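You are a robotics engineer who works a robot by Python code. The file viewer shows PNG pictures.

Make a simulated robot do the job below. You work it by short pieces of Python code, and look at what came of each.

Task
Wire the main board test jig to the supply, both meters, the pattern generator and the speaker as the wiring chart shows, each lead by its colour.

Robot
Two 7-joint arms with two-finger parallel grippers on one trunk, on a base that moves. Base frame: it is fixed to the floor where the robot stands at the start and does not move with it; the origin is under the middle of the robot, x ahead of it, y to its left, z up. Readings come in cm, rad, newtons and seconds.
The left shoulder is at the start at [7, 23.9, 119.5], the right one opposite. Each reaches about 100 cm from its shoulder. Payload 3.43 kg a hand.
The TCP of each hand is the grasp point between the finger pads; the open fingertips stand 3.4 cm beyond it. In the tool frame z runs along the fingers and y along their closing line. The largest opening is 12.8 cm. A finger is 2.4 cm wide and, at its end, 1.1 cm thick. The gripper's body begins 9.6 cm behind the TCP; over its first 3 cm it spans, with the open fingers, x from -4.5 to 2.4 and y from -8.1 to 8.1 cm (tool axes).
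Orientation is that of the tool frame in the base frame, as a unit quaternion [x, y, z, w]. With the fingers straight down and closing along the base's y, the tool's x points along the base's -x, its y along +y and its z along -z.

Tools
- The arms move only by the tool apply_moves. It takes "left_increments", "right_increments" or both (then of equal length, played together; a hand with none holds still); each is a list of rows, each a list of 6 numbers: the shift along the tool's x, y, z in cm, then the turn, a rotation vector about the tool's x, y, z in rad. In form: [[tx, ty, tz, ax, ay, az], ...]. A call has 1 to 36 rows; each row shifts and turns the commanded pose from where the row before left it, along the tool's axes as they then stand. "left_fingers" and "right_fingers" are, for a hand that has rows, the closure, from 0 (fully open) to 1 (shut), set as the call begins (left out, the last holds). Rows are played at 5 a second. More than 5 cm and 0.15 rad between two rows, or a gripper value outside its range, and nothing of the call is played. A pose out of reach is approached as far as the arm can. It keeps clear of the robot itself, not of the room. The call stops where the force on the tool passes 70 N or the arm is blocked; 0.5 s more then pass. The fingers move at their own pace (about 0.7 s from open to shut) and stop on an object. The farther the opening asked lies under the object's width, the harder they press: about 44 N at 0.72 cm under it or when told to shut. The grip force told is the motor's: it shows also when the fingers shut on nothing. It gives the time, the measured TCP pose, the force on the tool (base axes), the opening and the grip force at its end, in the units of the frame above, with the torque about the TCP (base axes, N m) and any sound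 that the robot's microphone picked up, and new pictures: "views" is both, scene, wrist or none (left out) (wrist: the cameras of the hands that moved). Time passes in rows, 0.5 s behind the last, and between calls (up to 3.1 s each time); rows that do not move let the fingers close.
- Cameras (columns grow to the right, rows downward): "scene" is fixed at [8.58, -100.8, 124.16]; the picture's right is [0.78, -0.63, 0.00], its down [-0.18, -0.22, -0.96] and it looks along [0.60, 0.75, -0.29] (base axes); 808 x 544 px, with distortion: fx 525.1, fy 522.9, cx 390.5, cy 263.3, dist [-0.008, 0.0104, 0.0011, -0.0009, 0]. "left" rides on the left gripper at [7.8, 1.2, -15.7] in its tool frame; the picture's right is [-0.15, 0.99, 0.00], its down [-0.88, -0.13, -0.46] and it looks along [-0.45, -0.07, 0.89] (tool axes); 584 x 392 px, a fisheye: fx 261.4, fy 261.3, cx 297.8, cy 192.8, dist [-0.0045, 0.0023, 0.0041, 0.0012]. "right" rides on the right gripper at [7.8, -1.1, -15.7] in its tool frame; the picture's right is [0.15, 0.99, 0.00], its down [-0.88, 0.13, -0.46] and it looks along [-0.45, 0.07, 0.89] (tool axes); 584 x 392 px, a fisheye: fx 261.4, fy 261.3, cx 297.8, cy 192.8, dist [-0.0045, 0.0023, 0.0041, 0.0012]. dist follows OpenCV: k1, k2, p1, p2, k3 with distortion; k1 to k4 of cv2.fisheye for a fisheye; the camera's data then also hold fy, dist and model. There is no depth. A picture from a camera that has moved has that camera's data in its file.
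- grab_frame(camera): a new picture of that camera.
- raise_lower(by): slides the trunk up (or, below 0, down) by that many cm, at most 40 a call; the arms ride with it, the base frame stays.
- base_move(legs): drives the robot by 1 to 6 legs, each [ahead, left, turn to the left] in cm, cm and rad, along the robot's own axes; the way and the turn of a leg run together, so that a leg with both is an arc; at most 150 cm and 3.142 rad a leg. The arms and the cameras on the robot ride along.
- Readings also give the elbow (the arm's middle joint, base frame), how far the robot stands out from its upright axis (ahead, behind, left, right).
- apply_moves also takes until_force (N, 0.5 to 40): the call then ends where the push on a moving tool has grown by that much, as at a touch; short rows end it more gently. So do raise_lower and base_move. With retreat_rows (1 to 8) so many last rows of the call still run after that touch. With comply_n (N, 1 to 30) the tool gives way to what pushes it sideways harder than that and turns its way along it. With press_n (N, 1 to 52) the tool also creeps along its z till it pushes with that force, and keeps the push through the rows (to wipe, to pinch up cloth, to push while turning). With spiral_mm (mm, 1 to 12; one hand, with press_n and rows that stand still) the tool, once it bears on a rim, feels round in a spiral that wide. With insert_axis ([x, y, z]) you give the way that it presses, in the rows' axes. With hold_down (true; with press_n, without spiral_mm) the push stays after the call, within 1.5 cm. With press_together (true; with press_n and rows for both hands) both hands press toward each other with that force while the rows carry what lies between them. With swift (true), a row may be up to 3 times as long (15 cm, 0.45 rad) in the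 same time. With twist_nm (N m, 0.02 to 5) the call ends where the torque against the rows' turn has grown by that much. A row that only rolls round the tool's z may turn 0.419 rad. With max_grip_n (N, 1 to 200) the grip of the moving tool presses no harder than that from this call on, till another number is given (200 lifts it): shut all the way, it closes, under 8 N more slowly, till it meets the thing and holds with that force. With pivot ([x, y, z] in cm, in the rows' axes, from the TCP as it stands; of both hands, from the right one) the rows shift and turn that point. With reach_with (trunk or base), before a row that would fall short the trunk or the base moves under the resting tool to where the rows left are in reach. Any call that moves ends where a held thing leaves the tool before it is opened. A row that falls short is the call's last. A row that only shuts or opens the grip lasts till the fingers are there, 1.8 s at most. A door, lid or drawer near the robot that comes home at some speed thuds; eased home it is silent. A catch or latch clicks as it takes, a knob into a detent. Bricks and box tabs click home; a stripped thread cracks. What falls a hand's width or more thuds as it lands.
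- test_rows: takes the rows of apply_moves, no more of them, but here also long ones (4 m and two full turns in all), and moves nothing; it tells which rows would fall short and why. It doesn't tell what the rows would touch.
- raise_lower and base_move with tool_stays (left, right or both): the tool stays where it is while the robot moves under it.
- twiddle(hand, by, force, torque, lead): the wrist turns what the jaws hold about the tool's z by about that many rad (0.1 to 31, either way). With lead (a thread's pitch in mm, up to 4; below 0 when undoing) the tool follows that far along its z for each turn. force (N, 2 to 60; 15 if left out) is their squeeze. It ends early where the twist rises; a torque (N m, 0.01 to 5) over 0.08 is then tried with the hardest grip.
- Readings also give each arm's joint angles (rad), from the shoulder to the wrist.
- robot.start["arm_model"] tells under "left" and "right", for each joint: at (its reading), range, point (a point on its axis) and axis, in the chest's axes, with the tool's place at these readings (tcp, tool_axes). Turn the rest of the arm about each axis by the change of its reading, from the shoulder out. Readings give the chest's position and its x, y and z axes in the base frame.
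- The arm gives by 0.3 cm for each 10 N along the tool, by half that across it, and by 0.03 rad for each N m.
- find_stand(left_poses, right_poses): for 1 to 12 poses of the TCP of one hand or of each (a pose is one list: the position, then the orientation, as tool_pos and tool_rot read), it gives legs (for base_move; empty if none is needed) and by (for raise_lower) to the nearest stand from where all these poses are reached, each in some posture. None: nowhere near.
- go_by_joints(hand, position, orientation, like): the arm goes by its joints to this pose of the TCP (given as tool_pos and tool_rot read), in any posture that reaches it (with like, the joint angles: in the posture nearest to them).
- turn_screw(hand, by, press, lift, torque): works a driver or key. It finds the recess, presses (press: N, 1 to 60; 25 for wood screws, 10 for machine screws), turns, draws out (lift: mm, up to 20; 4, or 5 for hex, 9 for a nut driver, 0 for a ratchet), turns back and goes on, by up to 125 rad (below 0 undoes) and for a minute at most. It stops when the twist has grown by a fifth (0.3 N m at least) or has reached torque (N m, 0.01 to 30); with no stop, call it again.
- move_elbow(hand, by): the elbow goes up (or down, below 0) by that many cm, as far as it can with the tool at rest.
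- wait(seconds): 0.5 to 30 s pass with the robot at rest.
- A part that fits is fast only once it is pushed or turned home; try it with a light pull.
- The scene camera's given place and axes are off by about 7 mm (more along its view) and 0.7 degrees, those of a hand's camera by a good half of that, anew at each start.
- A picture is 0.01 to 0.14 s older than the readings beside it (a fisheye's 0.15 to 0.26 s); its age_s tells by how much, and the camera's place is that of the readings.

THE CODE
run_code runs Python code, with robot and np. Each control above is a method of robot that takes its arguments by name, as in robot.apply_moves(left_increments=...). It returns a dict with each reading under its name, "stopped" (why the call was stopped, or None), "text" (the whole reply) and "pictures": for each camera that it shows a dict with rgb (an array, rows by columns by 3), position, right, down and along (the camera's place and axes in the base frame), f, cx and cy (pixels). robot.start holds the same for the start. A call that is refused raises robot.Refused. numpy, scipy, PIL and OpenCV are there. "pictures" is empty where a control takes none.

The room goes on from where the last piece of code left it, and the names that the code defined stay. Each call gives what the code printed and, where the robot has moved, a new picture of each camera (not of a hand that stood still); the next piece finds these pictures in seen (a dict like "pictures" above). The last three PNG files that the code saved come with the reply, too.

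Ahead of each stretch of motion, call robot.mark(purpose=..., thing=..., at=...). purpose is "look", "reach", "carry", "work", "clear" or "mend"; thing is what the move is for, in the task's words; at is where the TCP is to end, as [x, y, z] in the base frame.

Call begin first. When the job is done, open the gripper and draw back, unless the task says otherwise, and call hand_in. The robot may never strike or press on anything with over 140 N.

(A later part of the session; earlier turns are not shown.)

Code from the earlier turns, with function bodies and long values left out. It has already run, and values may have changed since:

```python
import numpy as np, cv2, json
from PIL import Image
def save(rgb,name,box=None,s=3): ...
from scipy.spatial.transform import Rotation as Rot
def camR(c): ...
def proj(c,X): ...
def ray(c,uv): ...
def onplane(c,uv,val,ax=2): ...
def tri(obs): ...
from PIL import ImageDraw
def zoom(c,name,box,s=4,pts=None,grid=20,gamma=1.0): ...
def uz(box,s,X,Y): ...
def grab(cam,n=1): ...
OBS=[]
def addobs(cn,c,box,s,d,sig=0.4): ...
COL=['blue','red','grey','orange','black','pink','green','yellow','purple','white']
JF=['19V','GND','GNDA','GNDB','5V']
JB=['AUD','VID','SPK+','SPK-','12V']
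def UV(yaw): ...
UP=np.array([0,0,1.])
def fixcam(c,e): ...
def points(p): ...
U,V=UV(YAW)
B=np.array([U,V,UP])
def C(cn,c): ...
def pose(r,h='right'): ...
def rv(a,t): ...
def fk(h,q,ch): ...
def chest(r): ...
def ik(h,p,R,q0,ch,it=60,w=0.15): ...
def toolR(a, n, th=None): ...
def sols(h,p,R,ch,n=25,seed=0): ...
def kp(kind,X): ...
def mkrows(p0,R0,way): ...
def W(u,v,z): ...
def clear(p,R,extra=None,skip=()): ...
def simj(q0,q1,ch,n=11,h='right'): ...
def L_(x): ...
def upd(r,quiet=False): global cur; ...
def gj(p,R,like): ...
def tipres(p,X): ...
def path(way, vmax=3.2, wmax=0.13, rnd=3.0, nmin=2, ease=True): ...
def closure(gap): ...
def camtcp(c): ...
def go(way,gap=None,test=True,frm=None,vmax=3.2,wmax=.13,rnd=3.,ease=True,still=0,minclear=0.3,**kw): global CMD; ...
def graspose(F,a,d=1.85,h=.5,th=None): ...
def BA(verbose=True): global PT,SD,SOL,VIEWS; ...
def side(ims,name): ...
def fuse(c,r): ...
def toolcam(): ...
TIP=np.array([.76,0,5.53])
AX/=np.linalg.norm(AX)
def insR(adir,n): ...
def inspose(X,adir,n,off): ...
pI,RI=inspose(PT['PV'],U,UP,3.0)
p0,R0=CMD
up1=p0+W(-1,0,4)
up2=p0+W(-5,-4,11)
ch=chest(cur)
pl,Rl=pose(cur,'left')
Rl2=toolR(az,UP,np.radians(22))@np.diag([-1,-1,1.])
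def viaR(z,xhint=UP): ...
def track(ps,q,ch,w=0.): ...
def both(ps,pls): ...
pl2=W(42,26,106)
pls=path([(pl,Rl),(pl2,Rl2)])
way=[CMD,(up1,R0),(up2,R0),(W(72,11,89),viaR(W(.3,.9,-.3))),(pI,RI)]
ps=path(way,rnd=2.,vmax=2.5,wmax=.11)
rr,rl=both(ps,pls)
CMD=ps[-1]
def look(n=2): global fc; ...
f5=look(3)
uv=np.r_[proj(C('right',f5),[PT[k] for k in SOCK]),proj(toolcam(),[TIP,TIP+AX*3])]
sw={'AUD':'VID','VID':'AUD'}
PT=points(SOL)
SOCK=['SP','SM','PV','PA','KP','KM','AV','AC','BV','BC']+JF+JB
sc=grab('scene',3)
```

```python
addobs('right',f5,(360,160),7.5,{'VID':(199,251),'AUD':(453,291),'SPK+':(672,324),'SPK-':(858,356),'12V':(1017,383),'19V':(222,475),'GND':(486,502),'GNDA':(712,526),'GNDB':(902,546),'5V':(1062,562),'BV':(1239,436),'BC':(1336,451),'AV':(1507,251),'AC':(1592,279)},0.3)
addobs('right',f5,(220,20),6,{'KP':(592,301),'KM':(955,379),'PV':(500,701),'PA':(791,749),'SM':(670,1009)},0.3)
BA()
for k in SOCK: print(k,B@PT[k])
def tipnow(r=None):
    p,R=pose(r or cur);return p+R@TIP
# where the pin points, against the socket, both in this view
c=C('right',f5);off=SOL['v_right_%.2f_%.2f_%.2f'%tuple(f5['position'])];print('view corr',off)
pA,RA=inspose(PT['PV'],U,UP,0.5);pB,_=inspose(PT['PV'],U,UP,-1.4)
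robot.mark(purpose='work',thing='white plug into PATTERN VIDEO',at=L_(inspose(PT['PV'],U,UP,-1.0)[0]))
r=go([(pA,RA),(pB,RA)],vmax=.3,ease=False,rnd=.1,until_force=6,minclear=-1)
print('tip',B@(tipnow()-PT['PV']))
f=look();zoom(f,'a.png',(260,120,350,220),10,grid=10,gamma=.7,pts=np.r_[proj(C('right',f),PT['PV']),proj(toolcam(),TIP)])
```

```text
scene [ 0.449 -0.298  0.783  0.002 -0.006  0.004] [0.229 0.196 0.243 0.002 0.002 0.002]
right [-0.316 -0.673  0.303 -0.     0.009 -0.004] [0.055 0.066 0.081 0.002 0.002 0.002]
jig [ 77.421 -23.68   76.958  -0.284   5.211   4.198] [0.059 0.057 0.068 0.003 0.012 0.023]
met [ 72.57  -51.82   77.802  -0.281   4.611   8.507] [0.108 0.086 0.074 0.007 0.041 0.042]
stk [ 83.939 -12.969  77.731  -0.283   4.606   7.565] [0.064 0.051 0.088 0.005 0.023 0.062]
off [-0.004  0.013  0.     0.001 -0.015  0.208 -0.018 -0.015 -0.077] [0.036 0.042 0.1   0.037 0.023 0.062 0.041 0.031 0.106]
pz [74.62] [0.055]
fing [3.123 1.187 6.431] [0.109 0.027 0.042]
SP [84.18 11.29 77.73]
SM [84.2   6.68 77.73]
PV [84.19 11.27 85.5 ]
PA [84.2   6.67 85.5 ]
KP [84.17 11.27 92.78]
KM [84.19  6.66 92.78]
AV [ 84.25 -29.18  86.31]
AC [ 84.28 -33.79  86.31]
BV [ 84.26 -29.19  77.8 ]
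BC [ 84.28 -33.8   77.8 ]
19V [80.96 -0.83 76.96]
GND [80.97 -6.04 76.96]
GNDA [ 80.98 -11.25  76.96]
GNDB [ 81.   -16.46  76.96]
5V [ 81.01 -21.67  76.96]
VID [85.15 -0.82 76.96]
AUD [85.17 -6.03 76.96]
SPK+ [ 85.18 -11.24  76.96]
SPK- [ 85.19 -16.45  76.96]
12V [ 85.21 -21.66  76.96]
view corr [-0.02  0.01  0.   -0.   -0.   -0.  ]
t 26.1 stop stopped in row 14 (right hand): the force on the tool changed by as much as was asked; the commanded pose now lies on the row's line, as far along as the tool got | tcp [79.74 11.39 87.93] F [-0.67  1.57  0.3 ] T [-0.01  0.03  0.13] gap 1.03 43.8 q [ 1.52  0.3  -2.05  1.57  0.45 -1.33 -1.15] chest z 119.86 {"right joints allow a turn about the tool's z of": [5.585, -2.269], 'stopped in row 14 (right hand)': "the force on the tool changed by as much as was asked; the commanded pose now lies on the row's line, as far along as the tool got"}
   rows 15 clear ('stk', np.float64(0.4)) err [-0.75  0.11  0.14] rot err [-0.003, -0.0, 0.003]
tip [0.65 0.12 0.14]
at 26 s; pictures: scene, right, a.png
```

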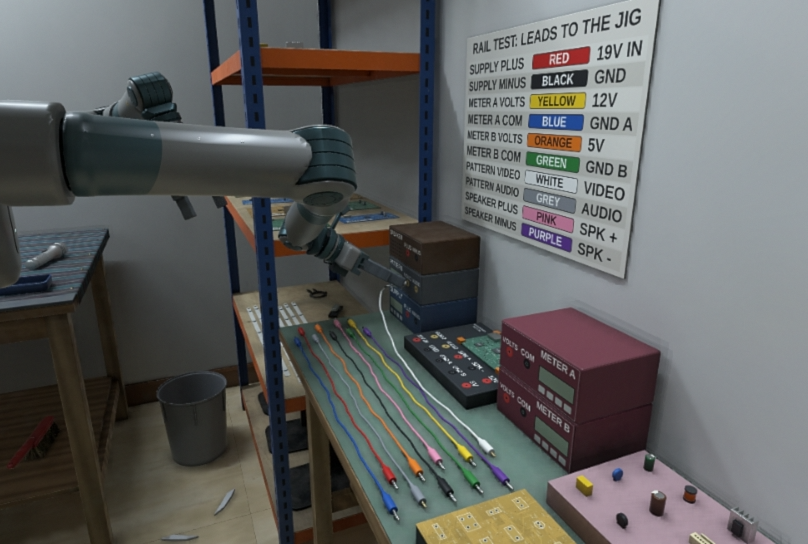

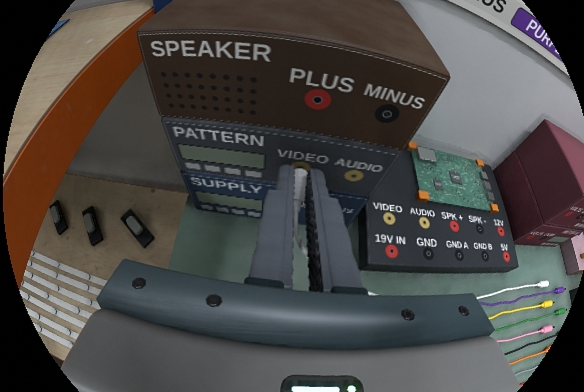

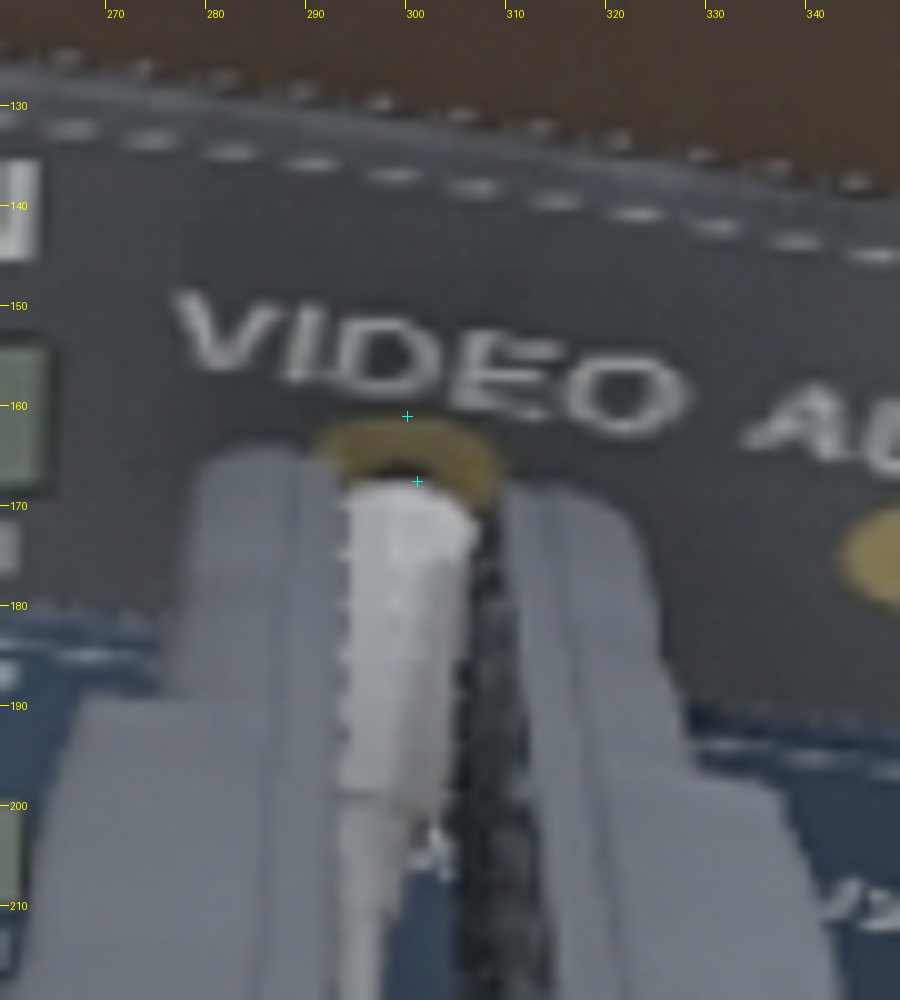

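```python
Z6=[0.]*6
r=upd(robot.apply_moves(right_increments=[Z6]*6,press_n=18,insert_axis=L_(AX)))
print('tip',B@(tipnow()-PT['PV']))
f=look();zoom(f,'a.png',(260,120,350,220),10,grid=10,gamma=.7,pts=np.r_[proj(C('right',f),PT['PV']),proj(toolcam(),TIP)])
print(B@(f['p']+f['R']@TIP-PT['PV']))
```

```text
t 27.6 stop None | tcp [80.13 11.26 87.95] F [-15.61  -1.16   1.3 ] T [0.01 0.25 0.04] gap 1.03 44.1 q [ 1.52  0.3  -2.04  1.54  0.47 -1.3  -1.17] chest z 119.97 {'left_mean force': [0.07, -0.05, 0.03], 'right_mean force': [-9.24, 3.51, 1.18], "right joints allow a turn about the tool's z of": [5.585, -2.094], 'heard': 'snap'}
tip [1.02 0.01 0.12]
[1.01 0.08 0.1 ]
at 28 s; pictures: scene, right, a.png
```

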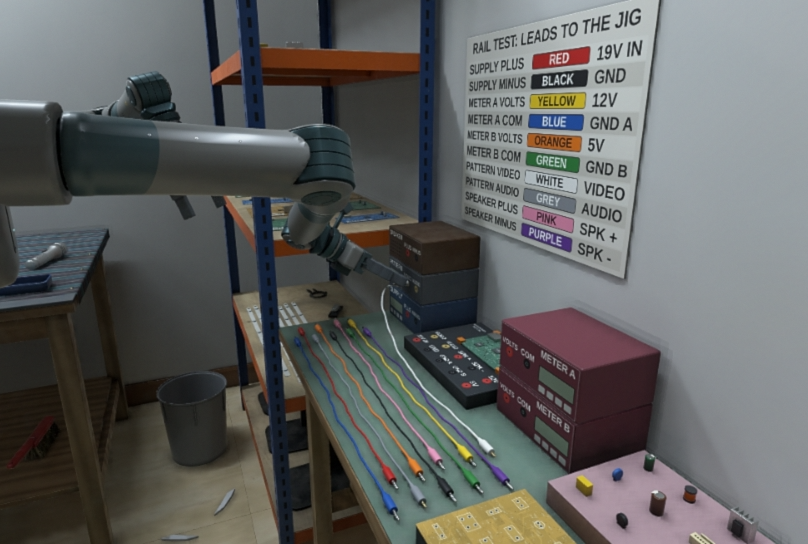

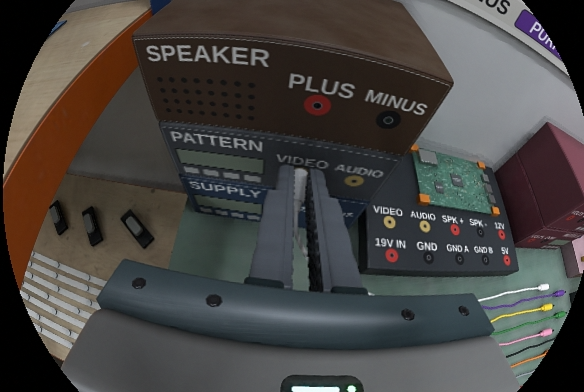

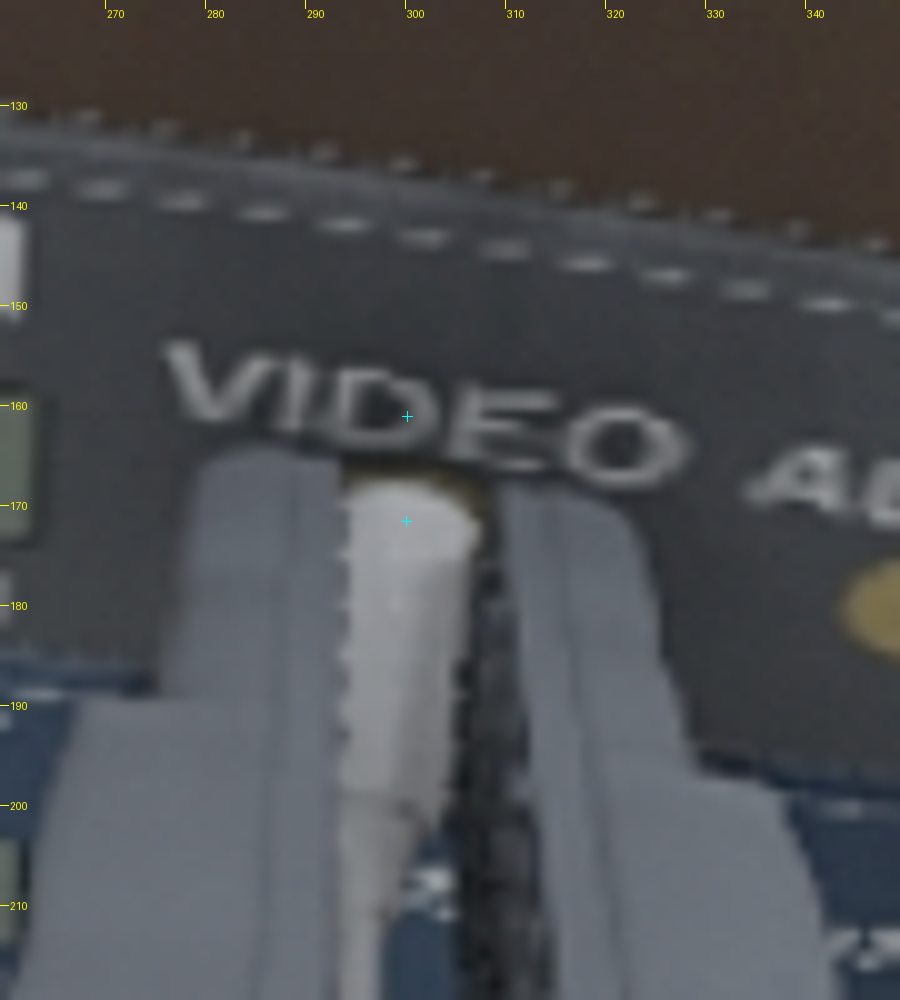

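```python
robot.mark(purpose='work',thing='light pull on the white plug',at=L_(pose(cur)[0]))
r=upd(robot.apply_moves(right_increments=[L_(np.r_[-AX*.1,0,0,0]),Z6,Z6]))
print('tip',B@(tipnow()-PT['PV']),B@np.array(r['right_mean force']))
```

```text
t 28.2 stop None | tcp [80.13 11.26 87.95] F [-16.04  -0.76   1.6 ] T [0.03 0.27 0.  ] gap 1.03 44.0 q [ 1.52  0.3  -2.04  1.54  0.47 -1.3  -1.17] chest z 119.97 {'left_mean force': [0.06, 0.0, -0.31], 'right_mean force': [-14.72, 3.38, 1.76], "right joints allow a turn about the tool's z of": [5.585, -2.094]}
tip [1.02 0.01 0.12] [-15.08  -0.92   1.76]
at 28 s; pictures: scene
```

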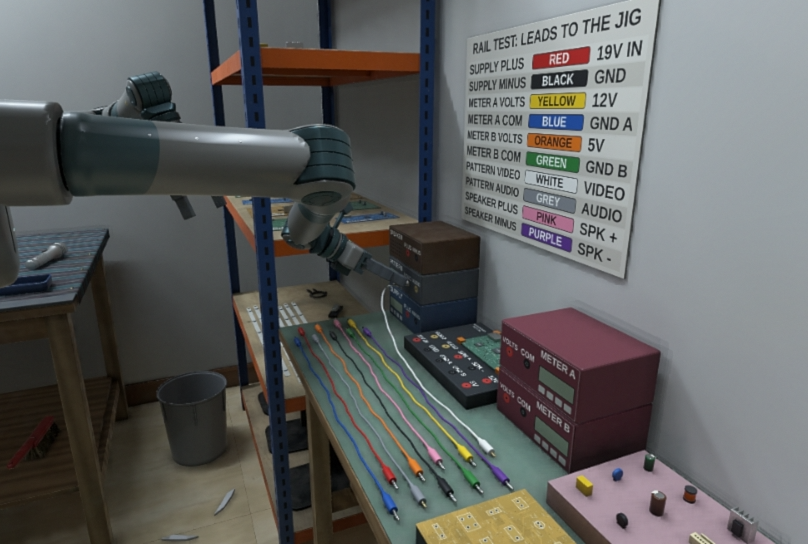

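```python
r=upd(robot.apply_moves(right_increments=[L_(np.r_[-AX*.25,0,0,0])]*2+[Z6]*3))
print('tip',B@(tipnow()-PT['PV']),B@np.array(r['right_mean force']))
```

```text
t 29.3 stop None | tcp [80.13 11.26 87.93] F [-7.74  1.16  0.5 ] T [0.01 0.12 0.08] gap 1.03 43.8 q [ 1.52  0.3  -2.04  1.55  0.46 -1.31 -1.16] chest z 119.86 {'left_mean force': [-0.02, 0.35, 0.13], 'right_mean force': [-7.45, 3.01, 1.22], "right joints allow a turn about the tool's z of": [5.585, -2.269]}
tip [ 1.03 -0.01  0.13] [-8.    0.78  1.22]
at 29 s; pictures: scene
```

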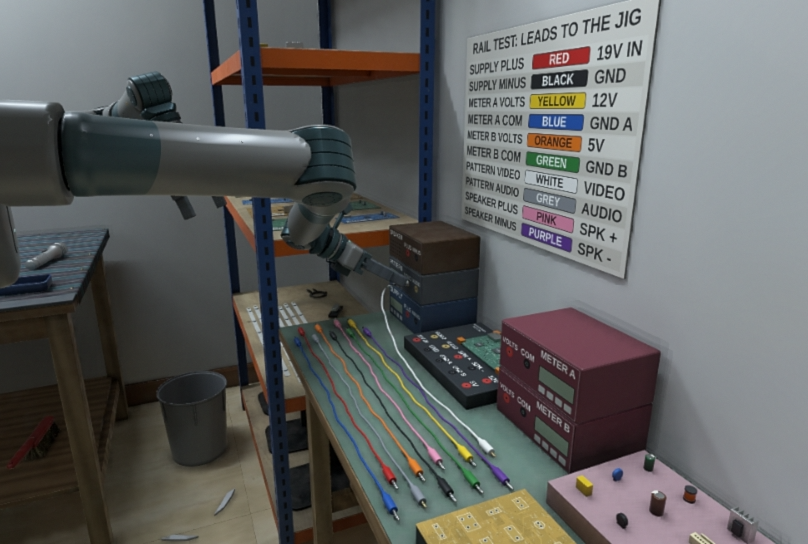

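```python
r=upd(robot.apply_moves(right_increments=[L_(np.r_[-AX*.26,0,0,0])]*3+[Z6]*3))
print('tip',B@(tipnow()-PT['PV']),B@np.array(r['right_mean force']))
f=look();zoom(f,'a.png',(260,120,350,220),8,grid=10,gamma=.7,pts=np.r_[proj(C('right',f),PT['PV']),proj(toolcam(),TIP)])
sc=grab('scene',3);zoom(sc,'b.png',(450,410,530,500),10,gamma=.8,grid=10)
```

```text
t 30.8 stop None | tcp [79.96 11.33 87.64] F [ 9.07  4.97 -2.7 ] T [ 0.08 -0.11  0.23] gap 1.03 43.8 q [ 1.52  0.3  -2.04  1.57  0.44 -1.32 -1.15] chest z 119.88 {'left_mean force': [0.08, -0.27, 0.14], 'right_mean force': [9.88, 1.84, -1.66], "right joints allow a turn about the tool's z of": [5.585, -2.269]}
tip [ 0.88  0.1  -0.11] [ 8.96  4.56 -1.66]
at 31 s; pictures: scene, a.png, b.png
```

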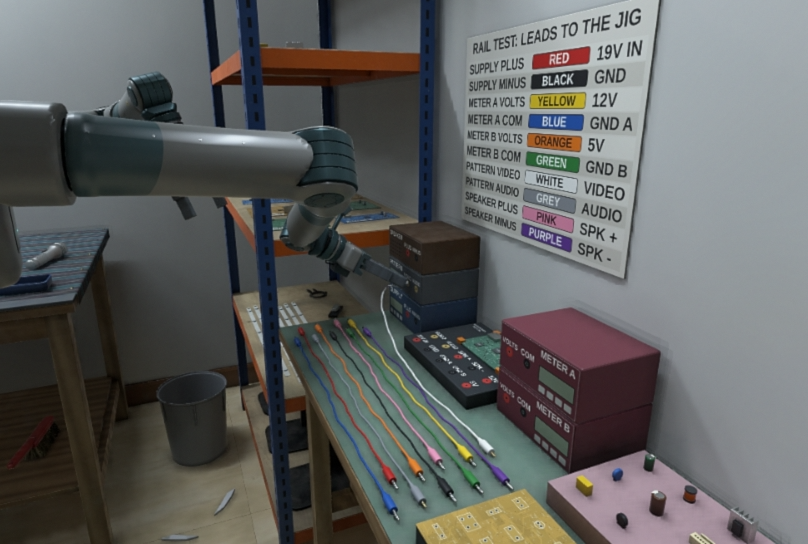

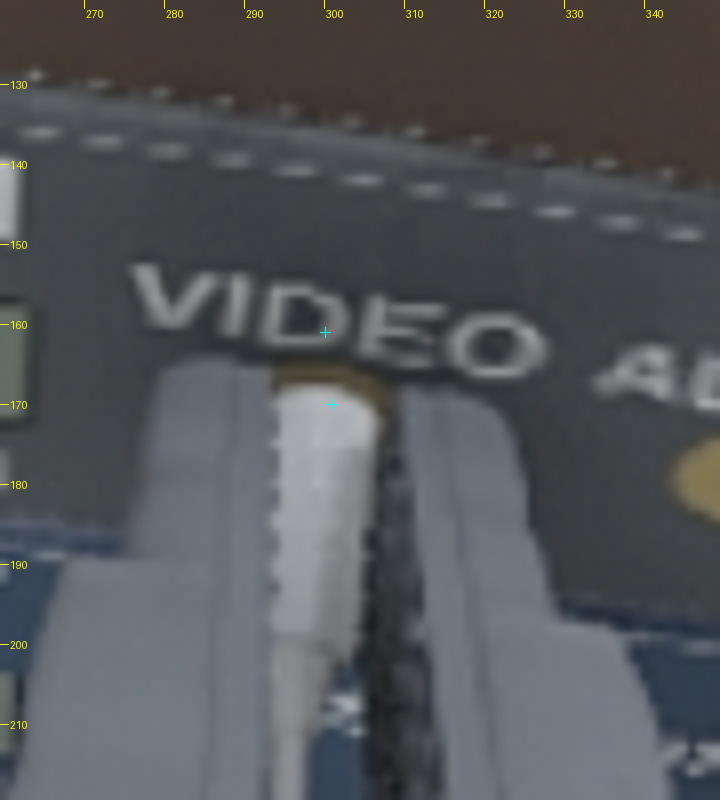

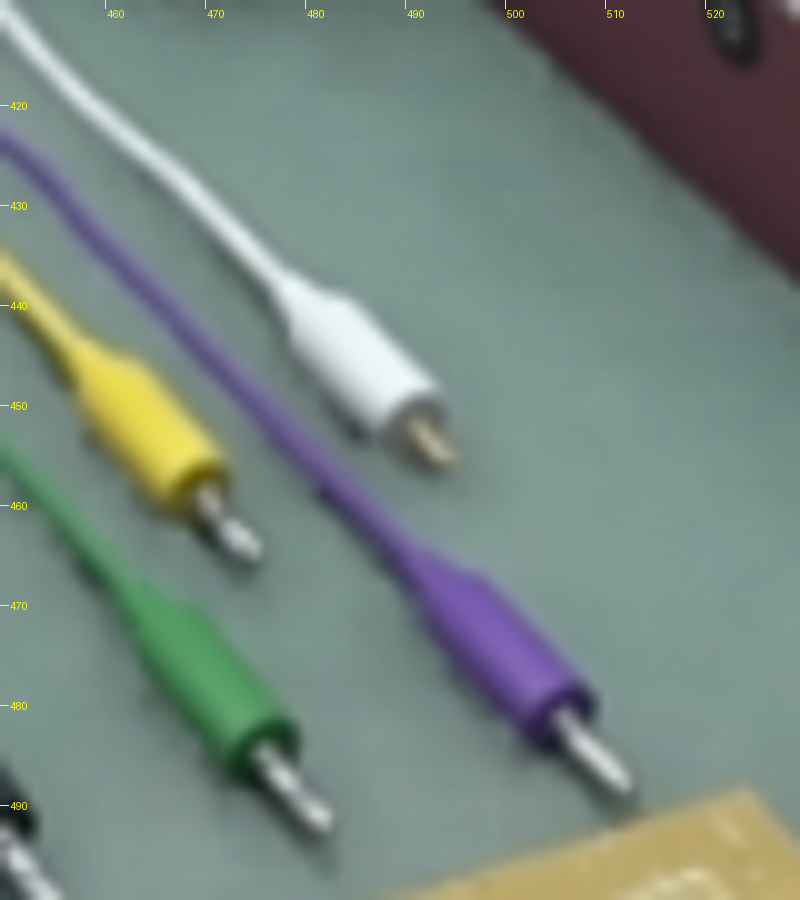

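```python
r=upd(robot.apply_moves(right_increments=[L_(np.r_[AX*.22,0,0,0])]*3+[Z6]*3))
print('tip',B@(tipnow()-PT['PV']),B@np.array(r['right_mean force']))
f=look();zoom(f,'a.png',(260,120,350,220),8,grid=10,gamma=.7,pts=np.r_[proj(C('right',f),PT['PV']),proj(toolcam(),TIP)])
ZP=74.62
cs=C('scene',sc)
Fw=onplane(cs,uz((450,410),10,412,424),ZP);Tw=onplane(cs,uz((450,410),10,287,287),ZP);print(B@Fw,B@Tw,B@(Fw-Tw))
print(B@onplane(cs,uz((450,410),10,560,715),ZP),B@PT['purpleR'],B@PT['whiteR'],B@onplane(cs,uz((450,410),10,412,552),ZP))
print([B@onplane(cs,uz((450,410),10,*x),74.2) for x in [(325,470),(270,410),(210,345)]])
```

```text
t 32.0 stop None | tcp [79.96 11.35 87.68] F [-4.67  2.06 -0.2 ] T [0.04 0.08 0.09] gap 1.03 44.0 q [ 1.52  0.3  -2.04  1.56  0.45 -1.31 -1.16] chest z 119.95 {'left_mean force': [-0.53, -0.22, 0.25], 'right_mean force': [-2.99, 2.92, 0.16], "right joints allow a turn about the tool's z of": [5.585, -2.269]}
tip [ 0.87  0.09 -0.12] [-3.69  1.96  0.16]
[ 76.54 -36.91  74.62] [ 76.61 -33.25  74.62] [-0.06 -3.67  0.  ]
[ 74.93 -43.18  74.62] [ 74.92 -43.23  74.62] [ 77.   -37.06  74.62] [ 74.94 -39.44  74.62]
[array([ 75.08, -36.87,  74.2 ]), array([ 75.07, -35.31,  74.2 ]), array([ 75.06, -33.56,  74.2 ])]
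at 32 s; pictures: scene, a.png
```

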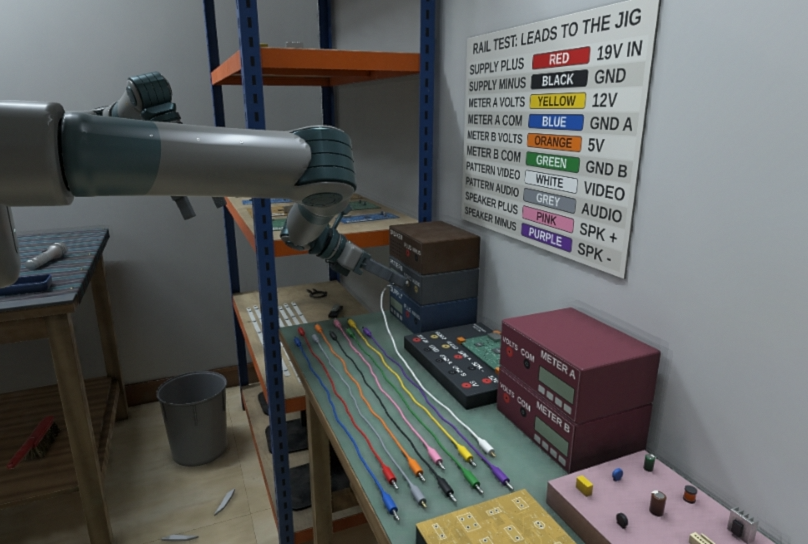

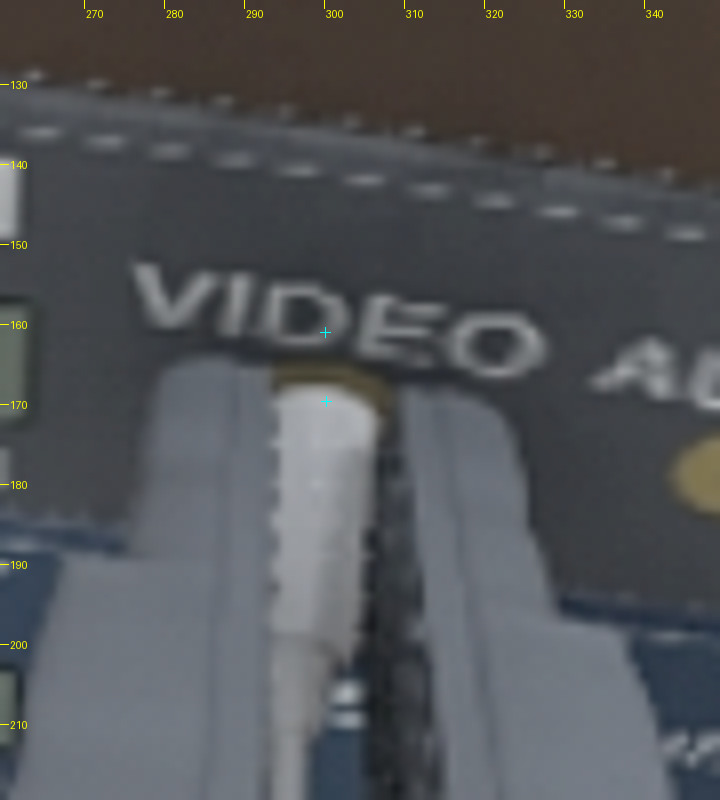

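```python
robot.mark(purpose='work',thing='white plug home in PATTERN VIDEO',at=L_(pose(cur)[0]+U*.15))
r=upd(robot.apply_moves(right_increments=[L_(np.r_[AX*.15,0,0,0])]*10,until_force=13))
print('tip',B@(tipnow()-PT['PV']))
f=look();zoom(f,'a.png',(260,120,350,220),8,grid=10,gamma=.7,pts=np.r_[proj(C('right',f),PT['PV']),proj(toolcam(),TIP)])
```

```text
t 33.9 stop stopped in row 7 (right hand): the force on the tool changed by as much as was asked; the commanded pose now lies on the row's line, as far along as the tool got | tcp [80.16 11.31 87.8 ] F [-3.91  0.52  1.  ] T [-0.    0.05  0.05] gap 1.03 43.5 q [ 1.52  0.3  -2.04  1.55  0.46 -1.32 -1.16] chest z 119.83 {"right joints allow a turn about the tool's z of": [5.585, -2.269], 'stopped in row 7 (right hand)': "the force on the tool changed by as much as was asked; the commanded pose now lies on the row's line, as far along as the tool got"}
tip [ 1.06  0.05 -0.01]
at 34 s; pictures: scene, a.png
```

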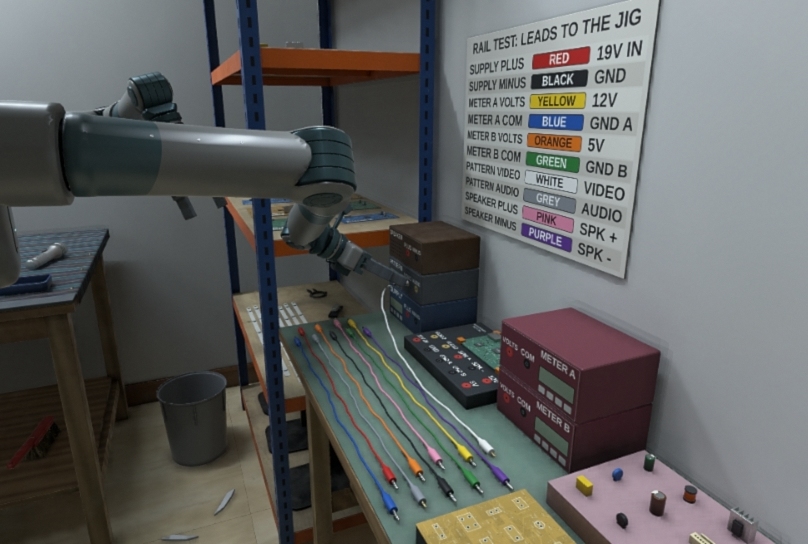

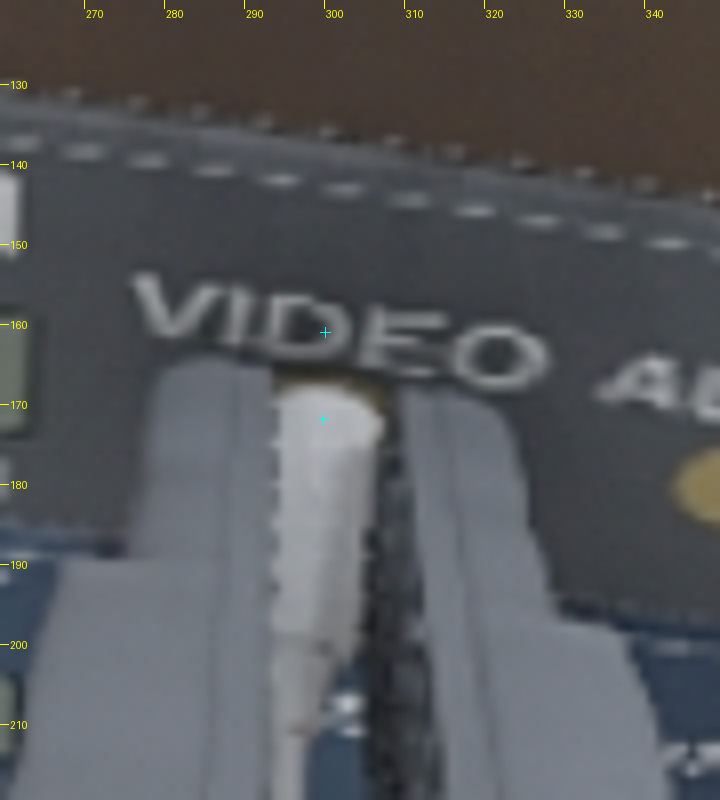

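```python
from scipy.ndimage import map_coordinates,gaussian_filter
from scipy.optimize import minimize
RB=.6;LB=2.8
def sil(c,Fp,a,n=12):
    v=Fp-a*LB/2-c['position'];s=np.cross(a,v);s/=np.linalg.norm(s);t=np.cross(a,s)
    f0=proj(c,[Fp,Fp+a,Fp+t*RB,Fp+s*RB]);ax=f0[1]-f0[0];sg=1 if (f0[2]-f0[0])@ax>0 else -1
    ts=np.linspace(.15,LB-.15,n);ph_=np.r_[np.linspace(.35,1.1,5),np.linspace(2.04,2.8,5)]
    X=np.r_[Fp-np.outer(ts,a)+RB*s,Fp-np.outer(ts,a)-RB*s,Fp-a*.04+RB*.97*(np.outer(np.cos(ph_),s)+sg*np.outer(np.sin(ph_),t))]
    uv=proj(c,X);ns=f0[3]-f0[0];ax/=np.linalg.norm(ax);ns=ns-ax*(ns@ax);ns/=np.linalg.norm(ns)
    return uv,np.r_[np.tile(ns,(n,1)),np.tile(-ns,(n,1)),np.tile(ax,(10,1))]
def samp(img,uv): return np.stack([map_coordinates(img[...,k],[uv[:,1],uv[:,0]],order=1,mode='nearest') for k in range(3)],1)
def fitplug(c,Fp,a,rng=(.5,.6,.12),z=None):
    img=np.sqrt(c['rgb'].astype(float));s=np.cross(UP,a);Fp=np.r_[Fp[:2],ZP if z is None else z]
    def mk(x):
        a2=a*np.cos(x[2])+s*np.sin(x[2]);return Fp-a*1.4+s*x[0]+a*x[1]+a2*1.4,a2
    def sc_(x):
        uv,nn=sil(c,*mk(x));d=samp(img,uv-nn*1.)-samp(img,uv+nn*1.);ch_=d-d.mean(1,keepdims=True)
        return -(np.sqrt(np.linalg.norm(ch_,axis=1)*2+abs(d.mean(1)))).mean()
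    g=[(x,y,w) for x in np.arange(-rng[0],rng[0]+.01,.1) for y in np.arange(-rng[1],rng[1]+.01,.15) for w in np.arange(-rng[2],rng[2]+.01,.06)]
    x=min(g,key=sc_);x=minimize(sc_,x,method='Nelder-Mead',options=dict(initial_simplex=np.array(x)+np.r_[[[0,0,0]],np.diag([.05,.07,.03])],xatol=.005,fatol=1e-3)).x
    return (*mk(x),x)
def show(c,name,ctr,half=(45,45),s=7,pts=None,dots=None,gamma=.75):
    box=(int(ctr[0]-half[0]),int(ctr[1]-half[1]),int(ctr[0]+half[0]),int(ctr[1]+half[1]));zoom(c,name,box,s,pts=pts,grid=10,gamma=gamma)
    if dots is not None:
        im=Image.open(name);d=ImageDraw.Draw(im)
        for p in dots: X=(p[0]+.5-box[0])*s;Y=(p[1]+.5-box[1])*s;d.ellipse([X-1.2,Y-1.2,X+1.2,Y+1.2],fill=(255,0,255))
        im.save(name)
PL={}
for c_ in COL:
    d=PT[c_+'L']-PT[c_+'R'];d/=np.linalg.norm(d);PL[c_+'L']=(PT[c_+'L'].copy(),d);PL[c_+'R']=(PT[c_+'R'].copy(),-d)
PL['whiteR']=(Fw,(Fw-Tw)/np.linalg.norm(Fw-Tw))
ZC=74.06
def gpose(k,up=0):
    Fp,a=PL[k];p,R=graspose(np.r_[Fp[:2],ZC+.5],a);return p+UP*up,R
def measure(k,rng=(.5,.6,.12),cam=None,half=(45,45),s=7):
    c=C('right',look()) if cam is None else cam
    Fp,a,x=fitplug(c,*PL[k],rng=rng);PL[k]=(Fp,a);print(k,'moved by',x,'face',B@Fp,'dir',np.round(B@a,3).tolist())
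    show(c,'a.png',proj(c,Fp-a*1.4)[0],dots=sil(c,Fp,a)[0],half=half,s=s)
def release(gap=2.0):
    global CMD
    r=upd(robot.apply_moves(right_increments=[Z6],right_fingers=closure(gap)));f=look(1);CMD=(f['p'],f['R']);return r
robot.mark(purpose='clear',thing='white plug in PATTERN VIDEO',at=L_(pose(cur)[0]-pose(cur)[1][:,2]*6))
release()
p0,R0=CMD;ph,Rh=gpose('purpleR',2.5)
way=[(p0-R0[:,2]*6.5,R0),(W(71,-28,90),viaR(W(.3,-.8,-.53))),(ph+W(0,1,5),Rh),(ph,Rh)]
ps=path([CMD]+way);print(len(ps),min((clear(*x,skip=('table',)) for x in ps[3:]),key=lambda x:x[1]));print(track(ps,cur['right_joint angles'],chest(cur))[::4])
print(robot.test_rows(right_increments=mkrows(*CMD,ps))['text'])
show(fc,'a.png',(300,180))
```

```text
t 35.4 stop None | tcp [80.32 11.23 87.91] F [ 1.15  0.34 -0.6 ] T [-0.03 -0.02 -0.04] gap 2.03 0.0 q [ 1.52  0.3  -2.04  1.55  0.46 -1.31 -1.17] chest z 119.83 {'left_mean force': [0.28, 0.1, 0.08], 'right_mean force': [-0.47, 0.14, 0.06], "right joints allow a turn about the tool's z of": [5.585, -2.269]}
22 ('met', np.float64(3.2))
[[ 1.53  0.3  -2.03  1.57  0.47 -1.32 -1.17  0.  ]
 [ 1.56  0.38 -2.01  1.8   0.54 -1.63 -1.02  0.  ]
 [ 1.53  0.51 -1.98  1.85  0.65 -1.85 -0.85  0.  ]
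 [ 1.5   0.67 -1.94  1.81  0.77 -1.98 -0.71  0.  ]
 [ 1.44  0.78 -1.92  1.6   0.86 -1.97 -0.65  0.  ]
 [ 1.31  0.74 -1.91  1.21  0.9  -1.81 -0.68  0.  ]]
every row is in reach
at 35 s; pictures: scene, right, a.png
```

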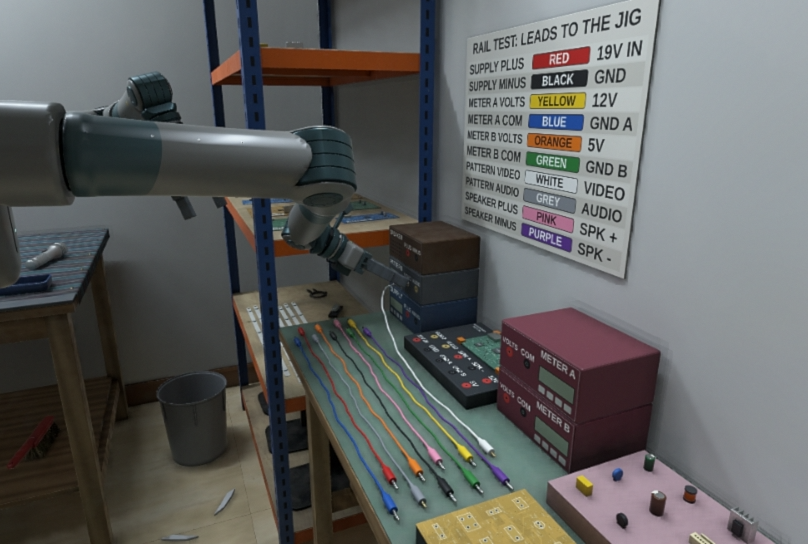

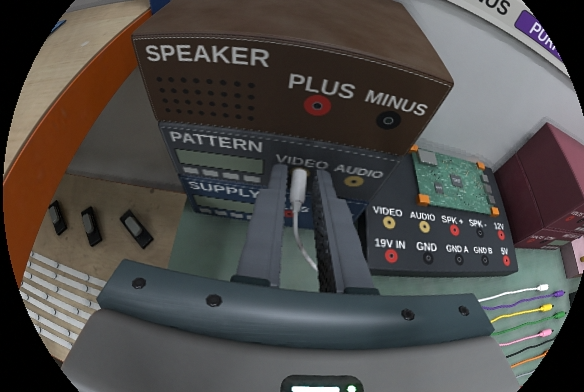

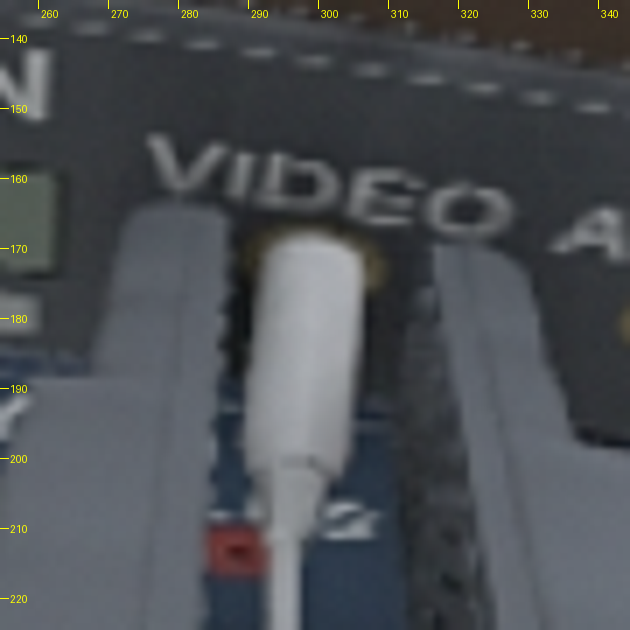

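```python
robot.mark(purpose='reach',thing='purple lead, right plug',at=L_(gpose('purpleR')[0]))
way=[(p0-R0[:,2]*6.5,R0),(W(71.5,-28,89),viaR(W(.35,-.68,-.64))),(ph+W(0,1,4),Rh),(ph,Rh)]
r=go(way,gap=2.0,minclear=0.2,rnd=2.5)
measure('purpleR')
```

```text
t 41.1 stop None | tcp [ 74.65 -39.11  79.04] F [ 0.17 -0.58 -0.2 ] T [-0.03  0.02 -0.06] gap 2.03 0.1 q [ 1.31  0.74 -1.92  1.22  0.9  -1.79 -0.65] chest z 119.76 {"right joints allow a turn about the tool's z of": [4.014, -2.443]}
   rows 22 clear ('stk', np.float64(1.5)) err [-0.22  0.02 -0.34] rot err [0.009, -0.004, -0.002]
purpleR moved by [ 0.03 -0.34 -0.02] face [ 74.91 -42.89  74.62] dir [-0.007, -1.0, 0.0]
at 41 s; pictures: scene, right, a.png
```

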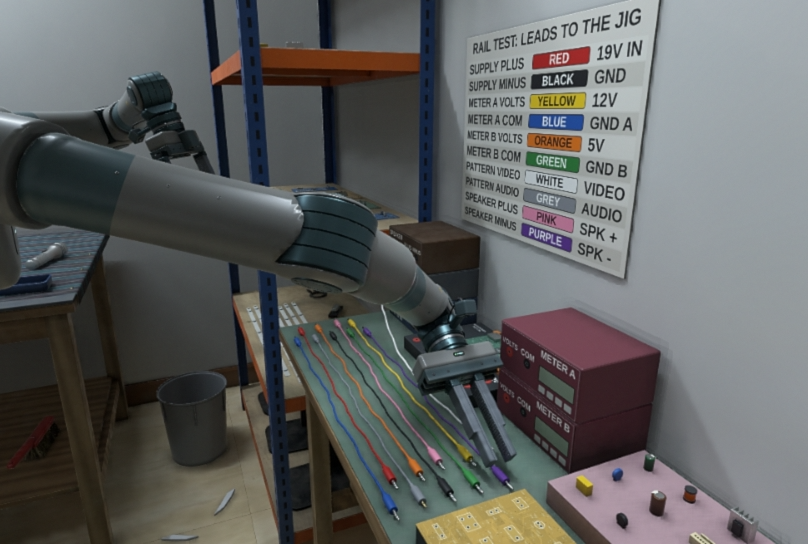

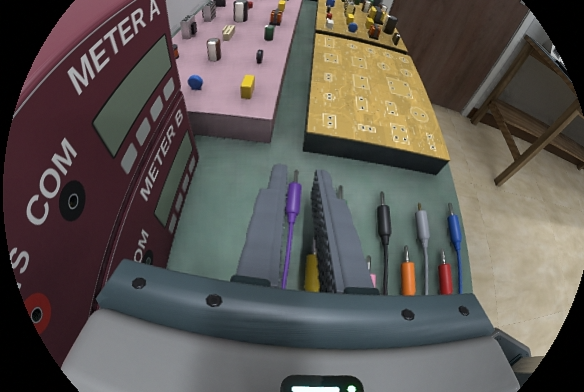

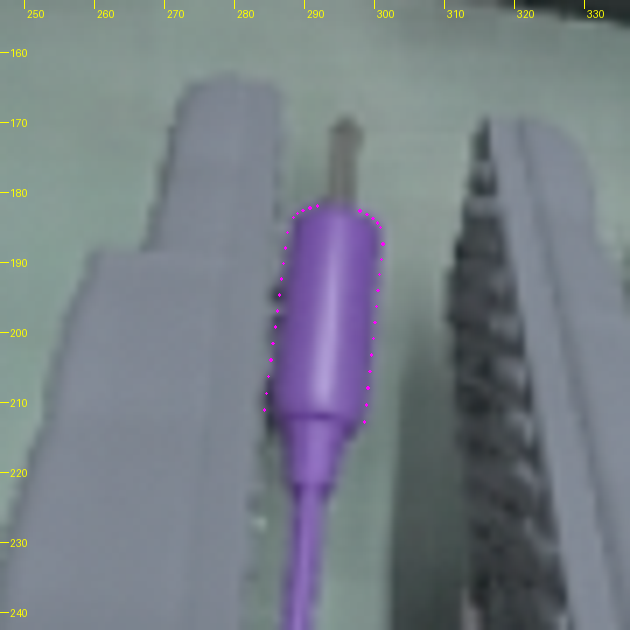

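```python
pt=p0+RA@R0.T@(CMD[0]-p0);Rt=RA@R0.T@CMD[1];print('true cmd vs fused',B@(pt-fc['p']),B@Rot.from_matrix(Rt@fc['R'].T).as_rotvec()*100)
CMD=(fc['p'].copy(),Rt)
def sync(w=1.):
    # keep the commanded orientation, take the position from the readings
    global CMD
    CMD=(CMD[0]+(fc['p']-CMD[0])*w,CMD[1])
def inhand(k,showit=True):
    # the plug lies on the bench, between the pads: find its face in the tool frame
    global TIP,AX,FACE,PIN
    c=C('right',fc);Fp,a=PL[k];R=fc['R'];p=fc['p']
    a=a-R[:,1]*(a@R[:,1]);a[2]=0;a/=np.linalg.norm(a);F0=Fp-R[:,1]*((Fp-p)@R[:,1])
    img=np.sqrt(c['rgb'].astype(float));best=[]
    for y in np.arange(-.6,.61,.02):
        uv,nn=sil(c,F0+a*y,a);uv=uv[-8:-2];nn=nn[-8:-2];d=samp(img,uv-nn*1.)-samp(img,uv+nn*1.);ch_=d-d.mean(1,keepdims=True)
        best.append((np.sqrt(np.linalg.norm(ch_,axis=1)*2+abs(d.mean(1))).mean(),y))
    y=max(best)[1];Fp=F0+a*y
    PIN=1.03 if k[:-1] in('white','grey') else PINB
    AX=R.T@a;AX[1]=0;AX/=np.linalg.norm(AX);FACE=R.T@(Fp-p);FACE[1]=0;TIP=FACE+AX*PIN
    print('in hand: shift',round(y,2),'face',FACE,'ax',AX,'corner z',round((p+R@np.array([-1.2,0,3.4]))[2],2))
    if showit: show(c,'a.png',(300,180),half=(30,38),s=8,dots=sil(toolcam(),FACE,AX)[0],pts=proj(toolcam(),TIP))
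PINB=1.6
def grasp(k,gap=2.0):
    global CMD
    pg,Rg=gpose(k)
    r=go([(pg+UP*.9,Rg),(pg,Rg)],gap=gap,vmax=.5,rnd=.4,ease=False,until_force=4,test=False,minclear=0)
    if r['stopped']: CMD=(pg+UP*(pose(r)[0][2]-pg[2]+.05),Rg);print('TOUCHED, above plan by',CMD[0][2]-pg[2])
    if CMD[0][2]-pg[2]>.2: return
    r=upd(robot.apply_moves(right_increments=[Z6],right_fingers=1.))
    look();inhand(k)
grasp('purpleR')
```

```text
true cmd vs fused [-0.08 -0.06 -0.08] [-0.11 -0.22 -0.25]
t 42.7 stop None | tcp [ 74.81 -38.9   76.79] F [ 1.07 -1.15  2.4 ] T [-0.06  0.06 -0.01] gap 2.04 0.0 q [ 1.26  0.7  -1.91  1.14  0.9  -1.77 -0.65] chest z 119.77 {"right joints allow a turn about the tool's z of": [4.538, -2.443]}
   rows 5 clear ('met', np.float64(3.0)) err [-0.14 -0.11 -0.09] rot err [0.001, -0.001, 0.006]
t 43.3 stop None | tcp [ 74.83 -38.85  76.79] F [0.8  0.13 3.3 ] T [-0.09 -0.06  0.03] gap 1.0 43.9 q [ 1.26  0.7  -1.91  1.14  0.9  -1.77 -0.66] chest z 119.77 {'left_mean force': [-0.12, 0.15, -0.05], 'right_mean force': [0.12, -0.19, 2.81], "right joints allow a turn about the tool's z of": [4.538, -2.443]}
in hand: shift 0.06 face [0.3  0.   4.68] ax [0.53 0.   0.85] corner z 74.02
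at 43 s; pictures: scene, right, a.png
```

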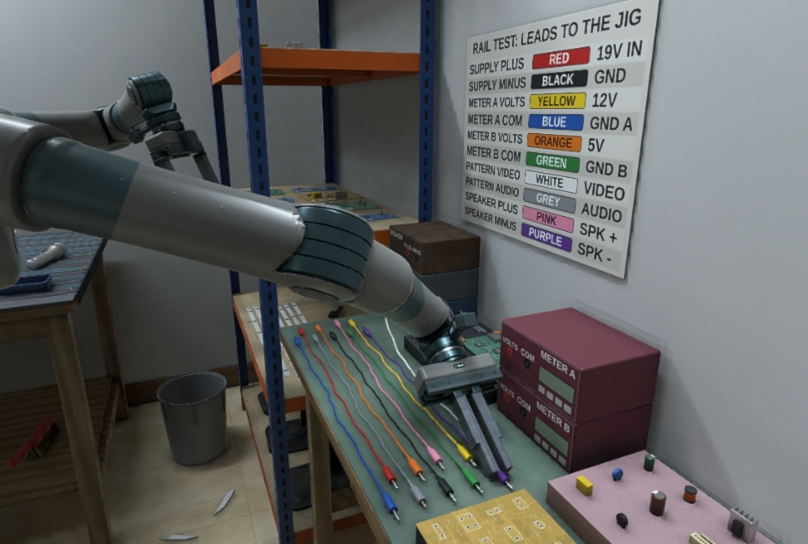

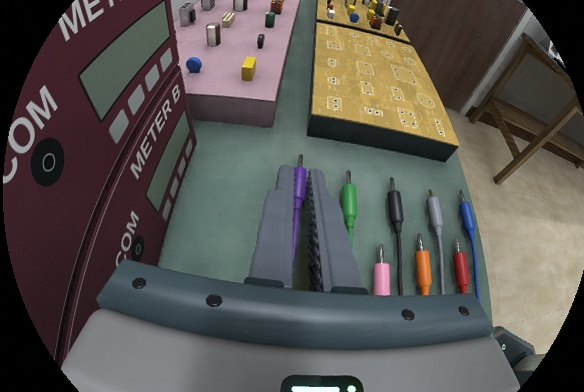

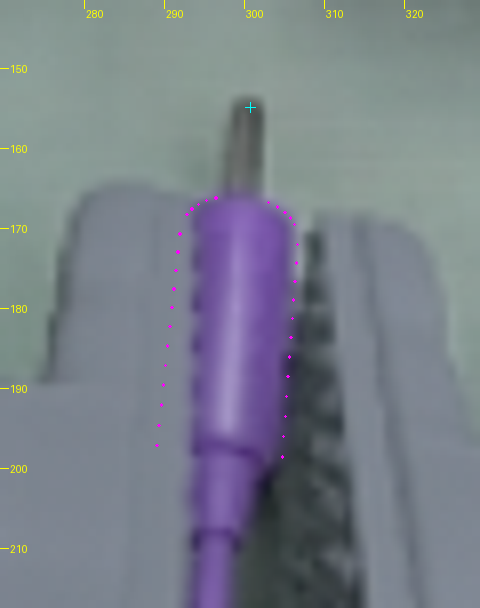

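```python
def sockdir(s): return -UP if s in JF+JB else U
def ring(c,X,s,r=.8,n=28):
    e1,e2=(U,V) if s in JF+JB else (UP,V);t=np.arange(n)*2*np.pi/n;D=np.outer(np.cos(t),e1)+np.outer(np.sin(t),e2)
    uv=proj(c,X+r*D);nn=proj(c,X+(r+.05)*D)-uv;return uv,nn/np.linalg.norm(nn,axis=1)[:,None],e1,e2
def fitring(c,s,rng=.35):
    img=np.sqrt(c['rgb'].astype(float));X=PT[s];_,_,e1,e2=ring(c,X,s)
    def sc_(x):
        uv,nn,_,_=ring(c,X+e1*x[0]+e2*x[1],s,x[2]);d=samp(img,uv-nn*.9)-samp(img,uv+nn*.9);m=np.median(d,0);m/=np.linalg.norm(m)+1e-9
        v=d@m;return -(np.sign(v)*np.sqrt(np.minimum(abs(v),2*np.median(abs(v)))+1e-9)).mean()
    g=[(x,y,.8) for x in np.arange(-rng,rng+.01,.07) for y in np.arange(-rng,rng+.01,.07)]
    x=min(g,key=sc_);x=minimize(sc_,x,method='Nelder-Mead',options=dict(initial_simplex=np.array(x)+np.r_[[[0,0,0]],np.diag([.04,.04,.03])],xatol=.003,fatol=1e-3)).x
    return X+e1*x[0]+e2*x[1],x
def aim(s,half=(45,45),sc_=7):
    global XS
    c=C('right',look());XS,x=fitring(c,s);d=sockdir(s);t=fc['p']+fc['R']@TIP;ax=fc['R']@AX;dist=((XS-t)@d)/(ax@d)
    print(s,'ring off',x,'dist',round(dist,2),'pin line misses by',B@(t+ax*dist-XS))
    show(c,'a.png',(300,160),half=half,s=sc_,dots=np.r_[ring(c,XS,s,x[2])[0],sil(toolcam(),FACE,AX)[0][-10:]],pts=proj(toolcam(),[TIP,TIP+AX*dist]))
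def plan(way,rnd=3.):
    ps=path([CMD]+way,rnd=rnd);print(len(ps),min((clear(*x,skip=('table',),extra=[x[0]+x[1]@TIP]) for x in ps),key=lambda x:x[1]));print(track(ps,cur['right_joint angles'],chest(cur))[::4])
    print(robot.test_rows(right_increments=mkrows(*CMD,ps)[:36])['text'])
def midR(Ra,Rb,s): return Ra@Rot.from_rotvec(Rot.from_matrix(Ra.T@Rb).as_rotvec()*s).as_matrix()
sync(.5)
p0,R0=CMD;pJ,RJ=inspose(PT['SPK-'],-UP,-U,2.0)
way=[(p0+W(0,1.5,5),R0),(W(77,-25,88),midR(R0,RJ,.55)),(pJ+UP*2.5,RJ),(pJ,RJ)]
plan(way)
robot.mark(purpose='carry',thing='purple lead to jig SPK -',at=L_(inspose(PT['SPK-'],-UP,-U,0)[0]))
r=go(way,vmax=2.6,wmax=.12);aim('SPK-')
```

```text
20 ('met', np.float64(1.6))
[[ 1.27  0.69 -1.91  1.13  0.91 -1.78 -0.67  0.  ]
 [ 1.36  0.74 -1.75  1.25  1.02 -1.84 -0.43  0.  ]
 [ 1.36  0.81 -1.56  1.36  1.12 -1.76 -0.03  0.  ]
 [ 1.32  0.86 -1.41  1.48  1.11 -1.58  0.39  0.  ]
 [ 1.21  0.88 -1.32  1.56  0.95 -1.33  0.86  0.  ]]
every row is in reach
t 48.2 stop None | tcp [ 82.98 -16.57  84.61] F [1.43 0.11 0.3 ] T [-0.01 -0.01  0.  ] gap 1.0 43.5 q [ 1.13  0.87 -1.29  1.58  0.8  -1.21  1.08] chest z 120.08 {"right joints allow a turn about the tool's z of": [3.491, -4.538]}
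   rows 22 clear ('met', np.float64(1.6)) err [ 0.   -0.12 -0.08] rot err [-0.002, -0.0, 0.0]
SPK- ring off [0.02 0.03 0.8 ] dist 2.0 pin line misses by [ 0.02 -0.17  0.  ]
at 48 s; pictures: scene, right, a.png
```

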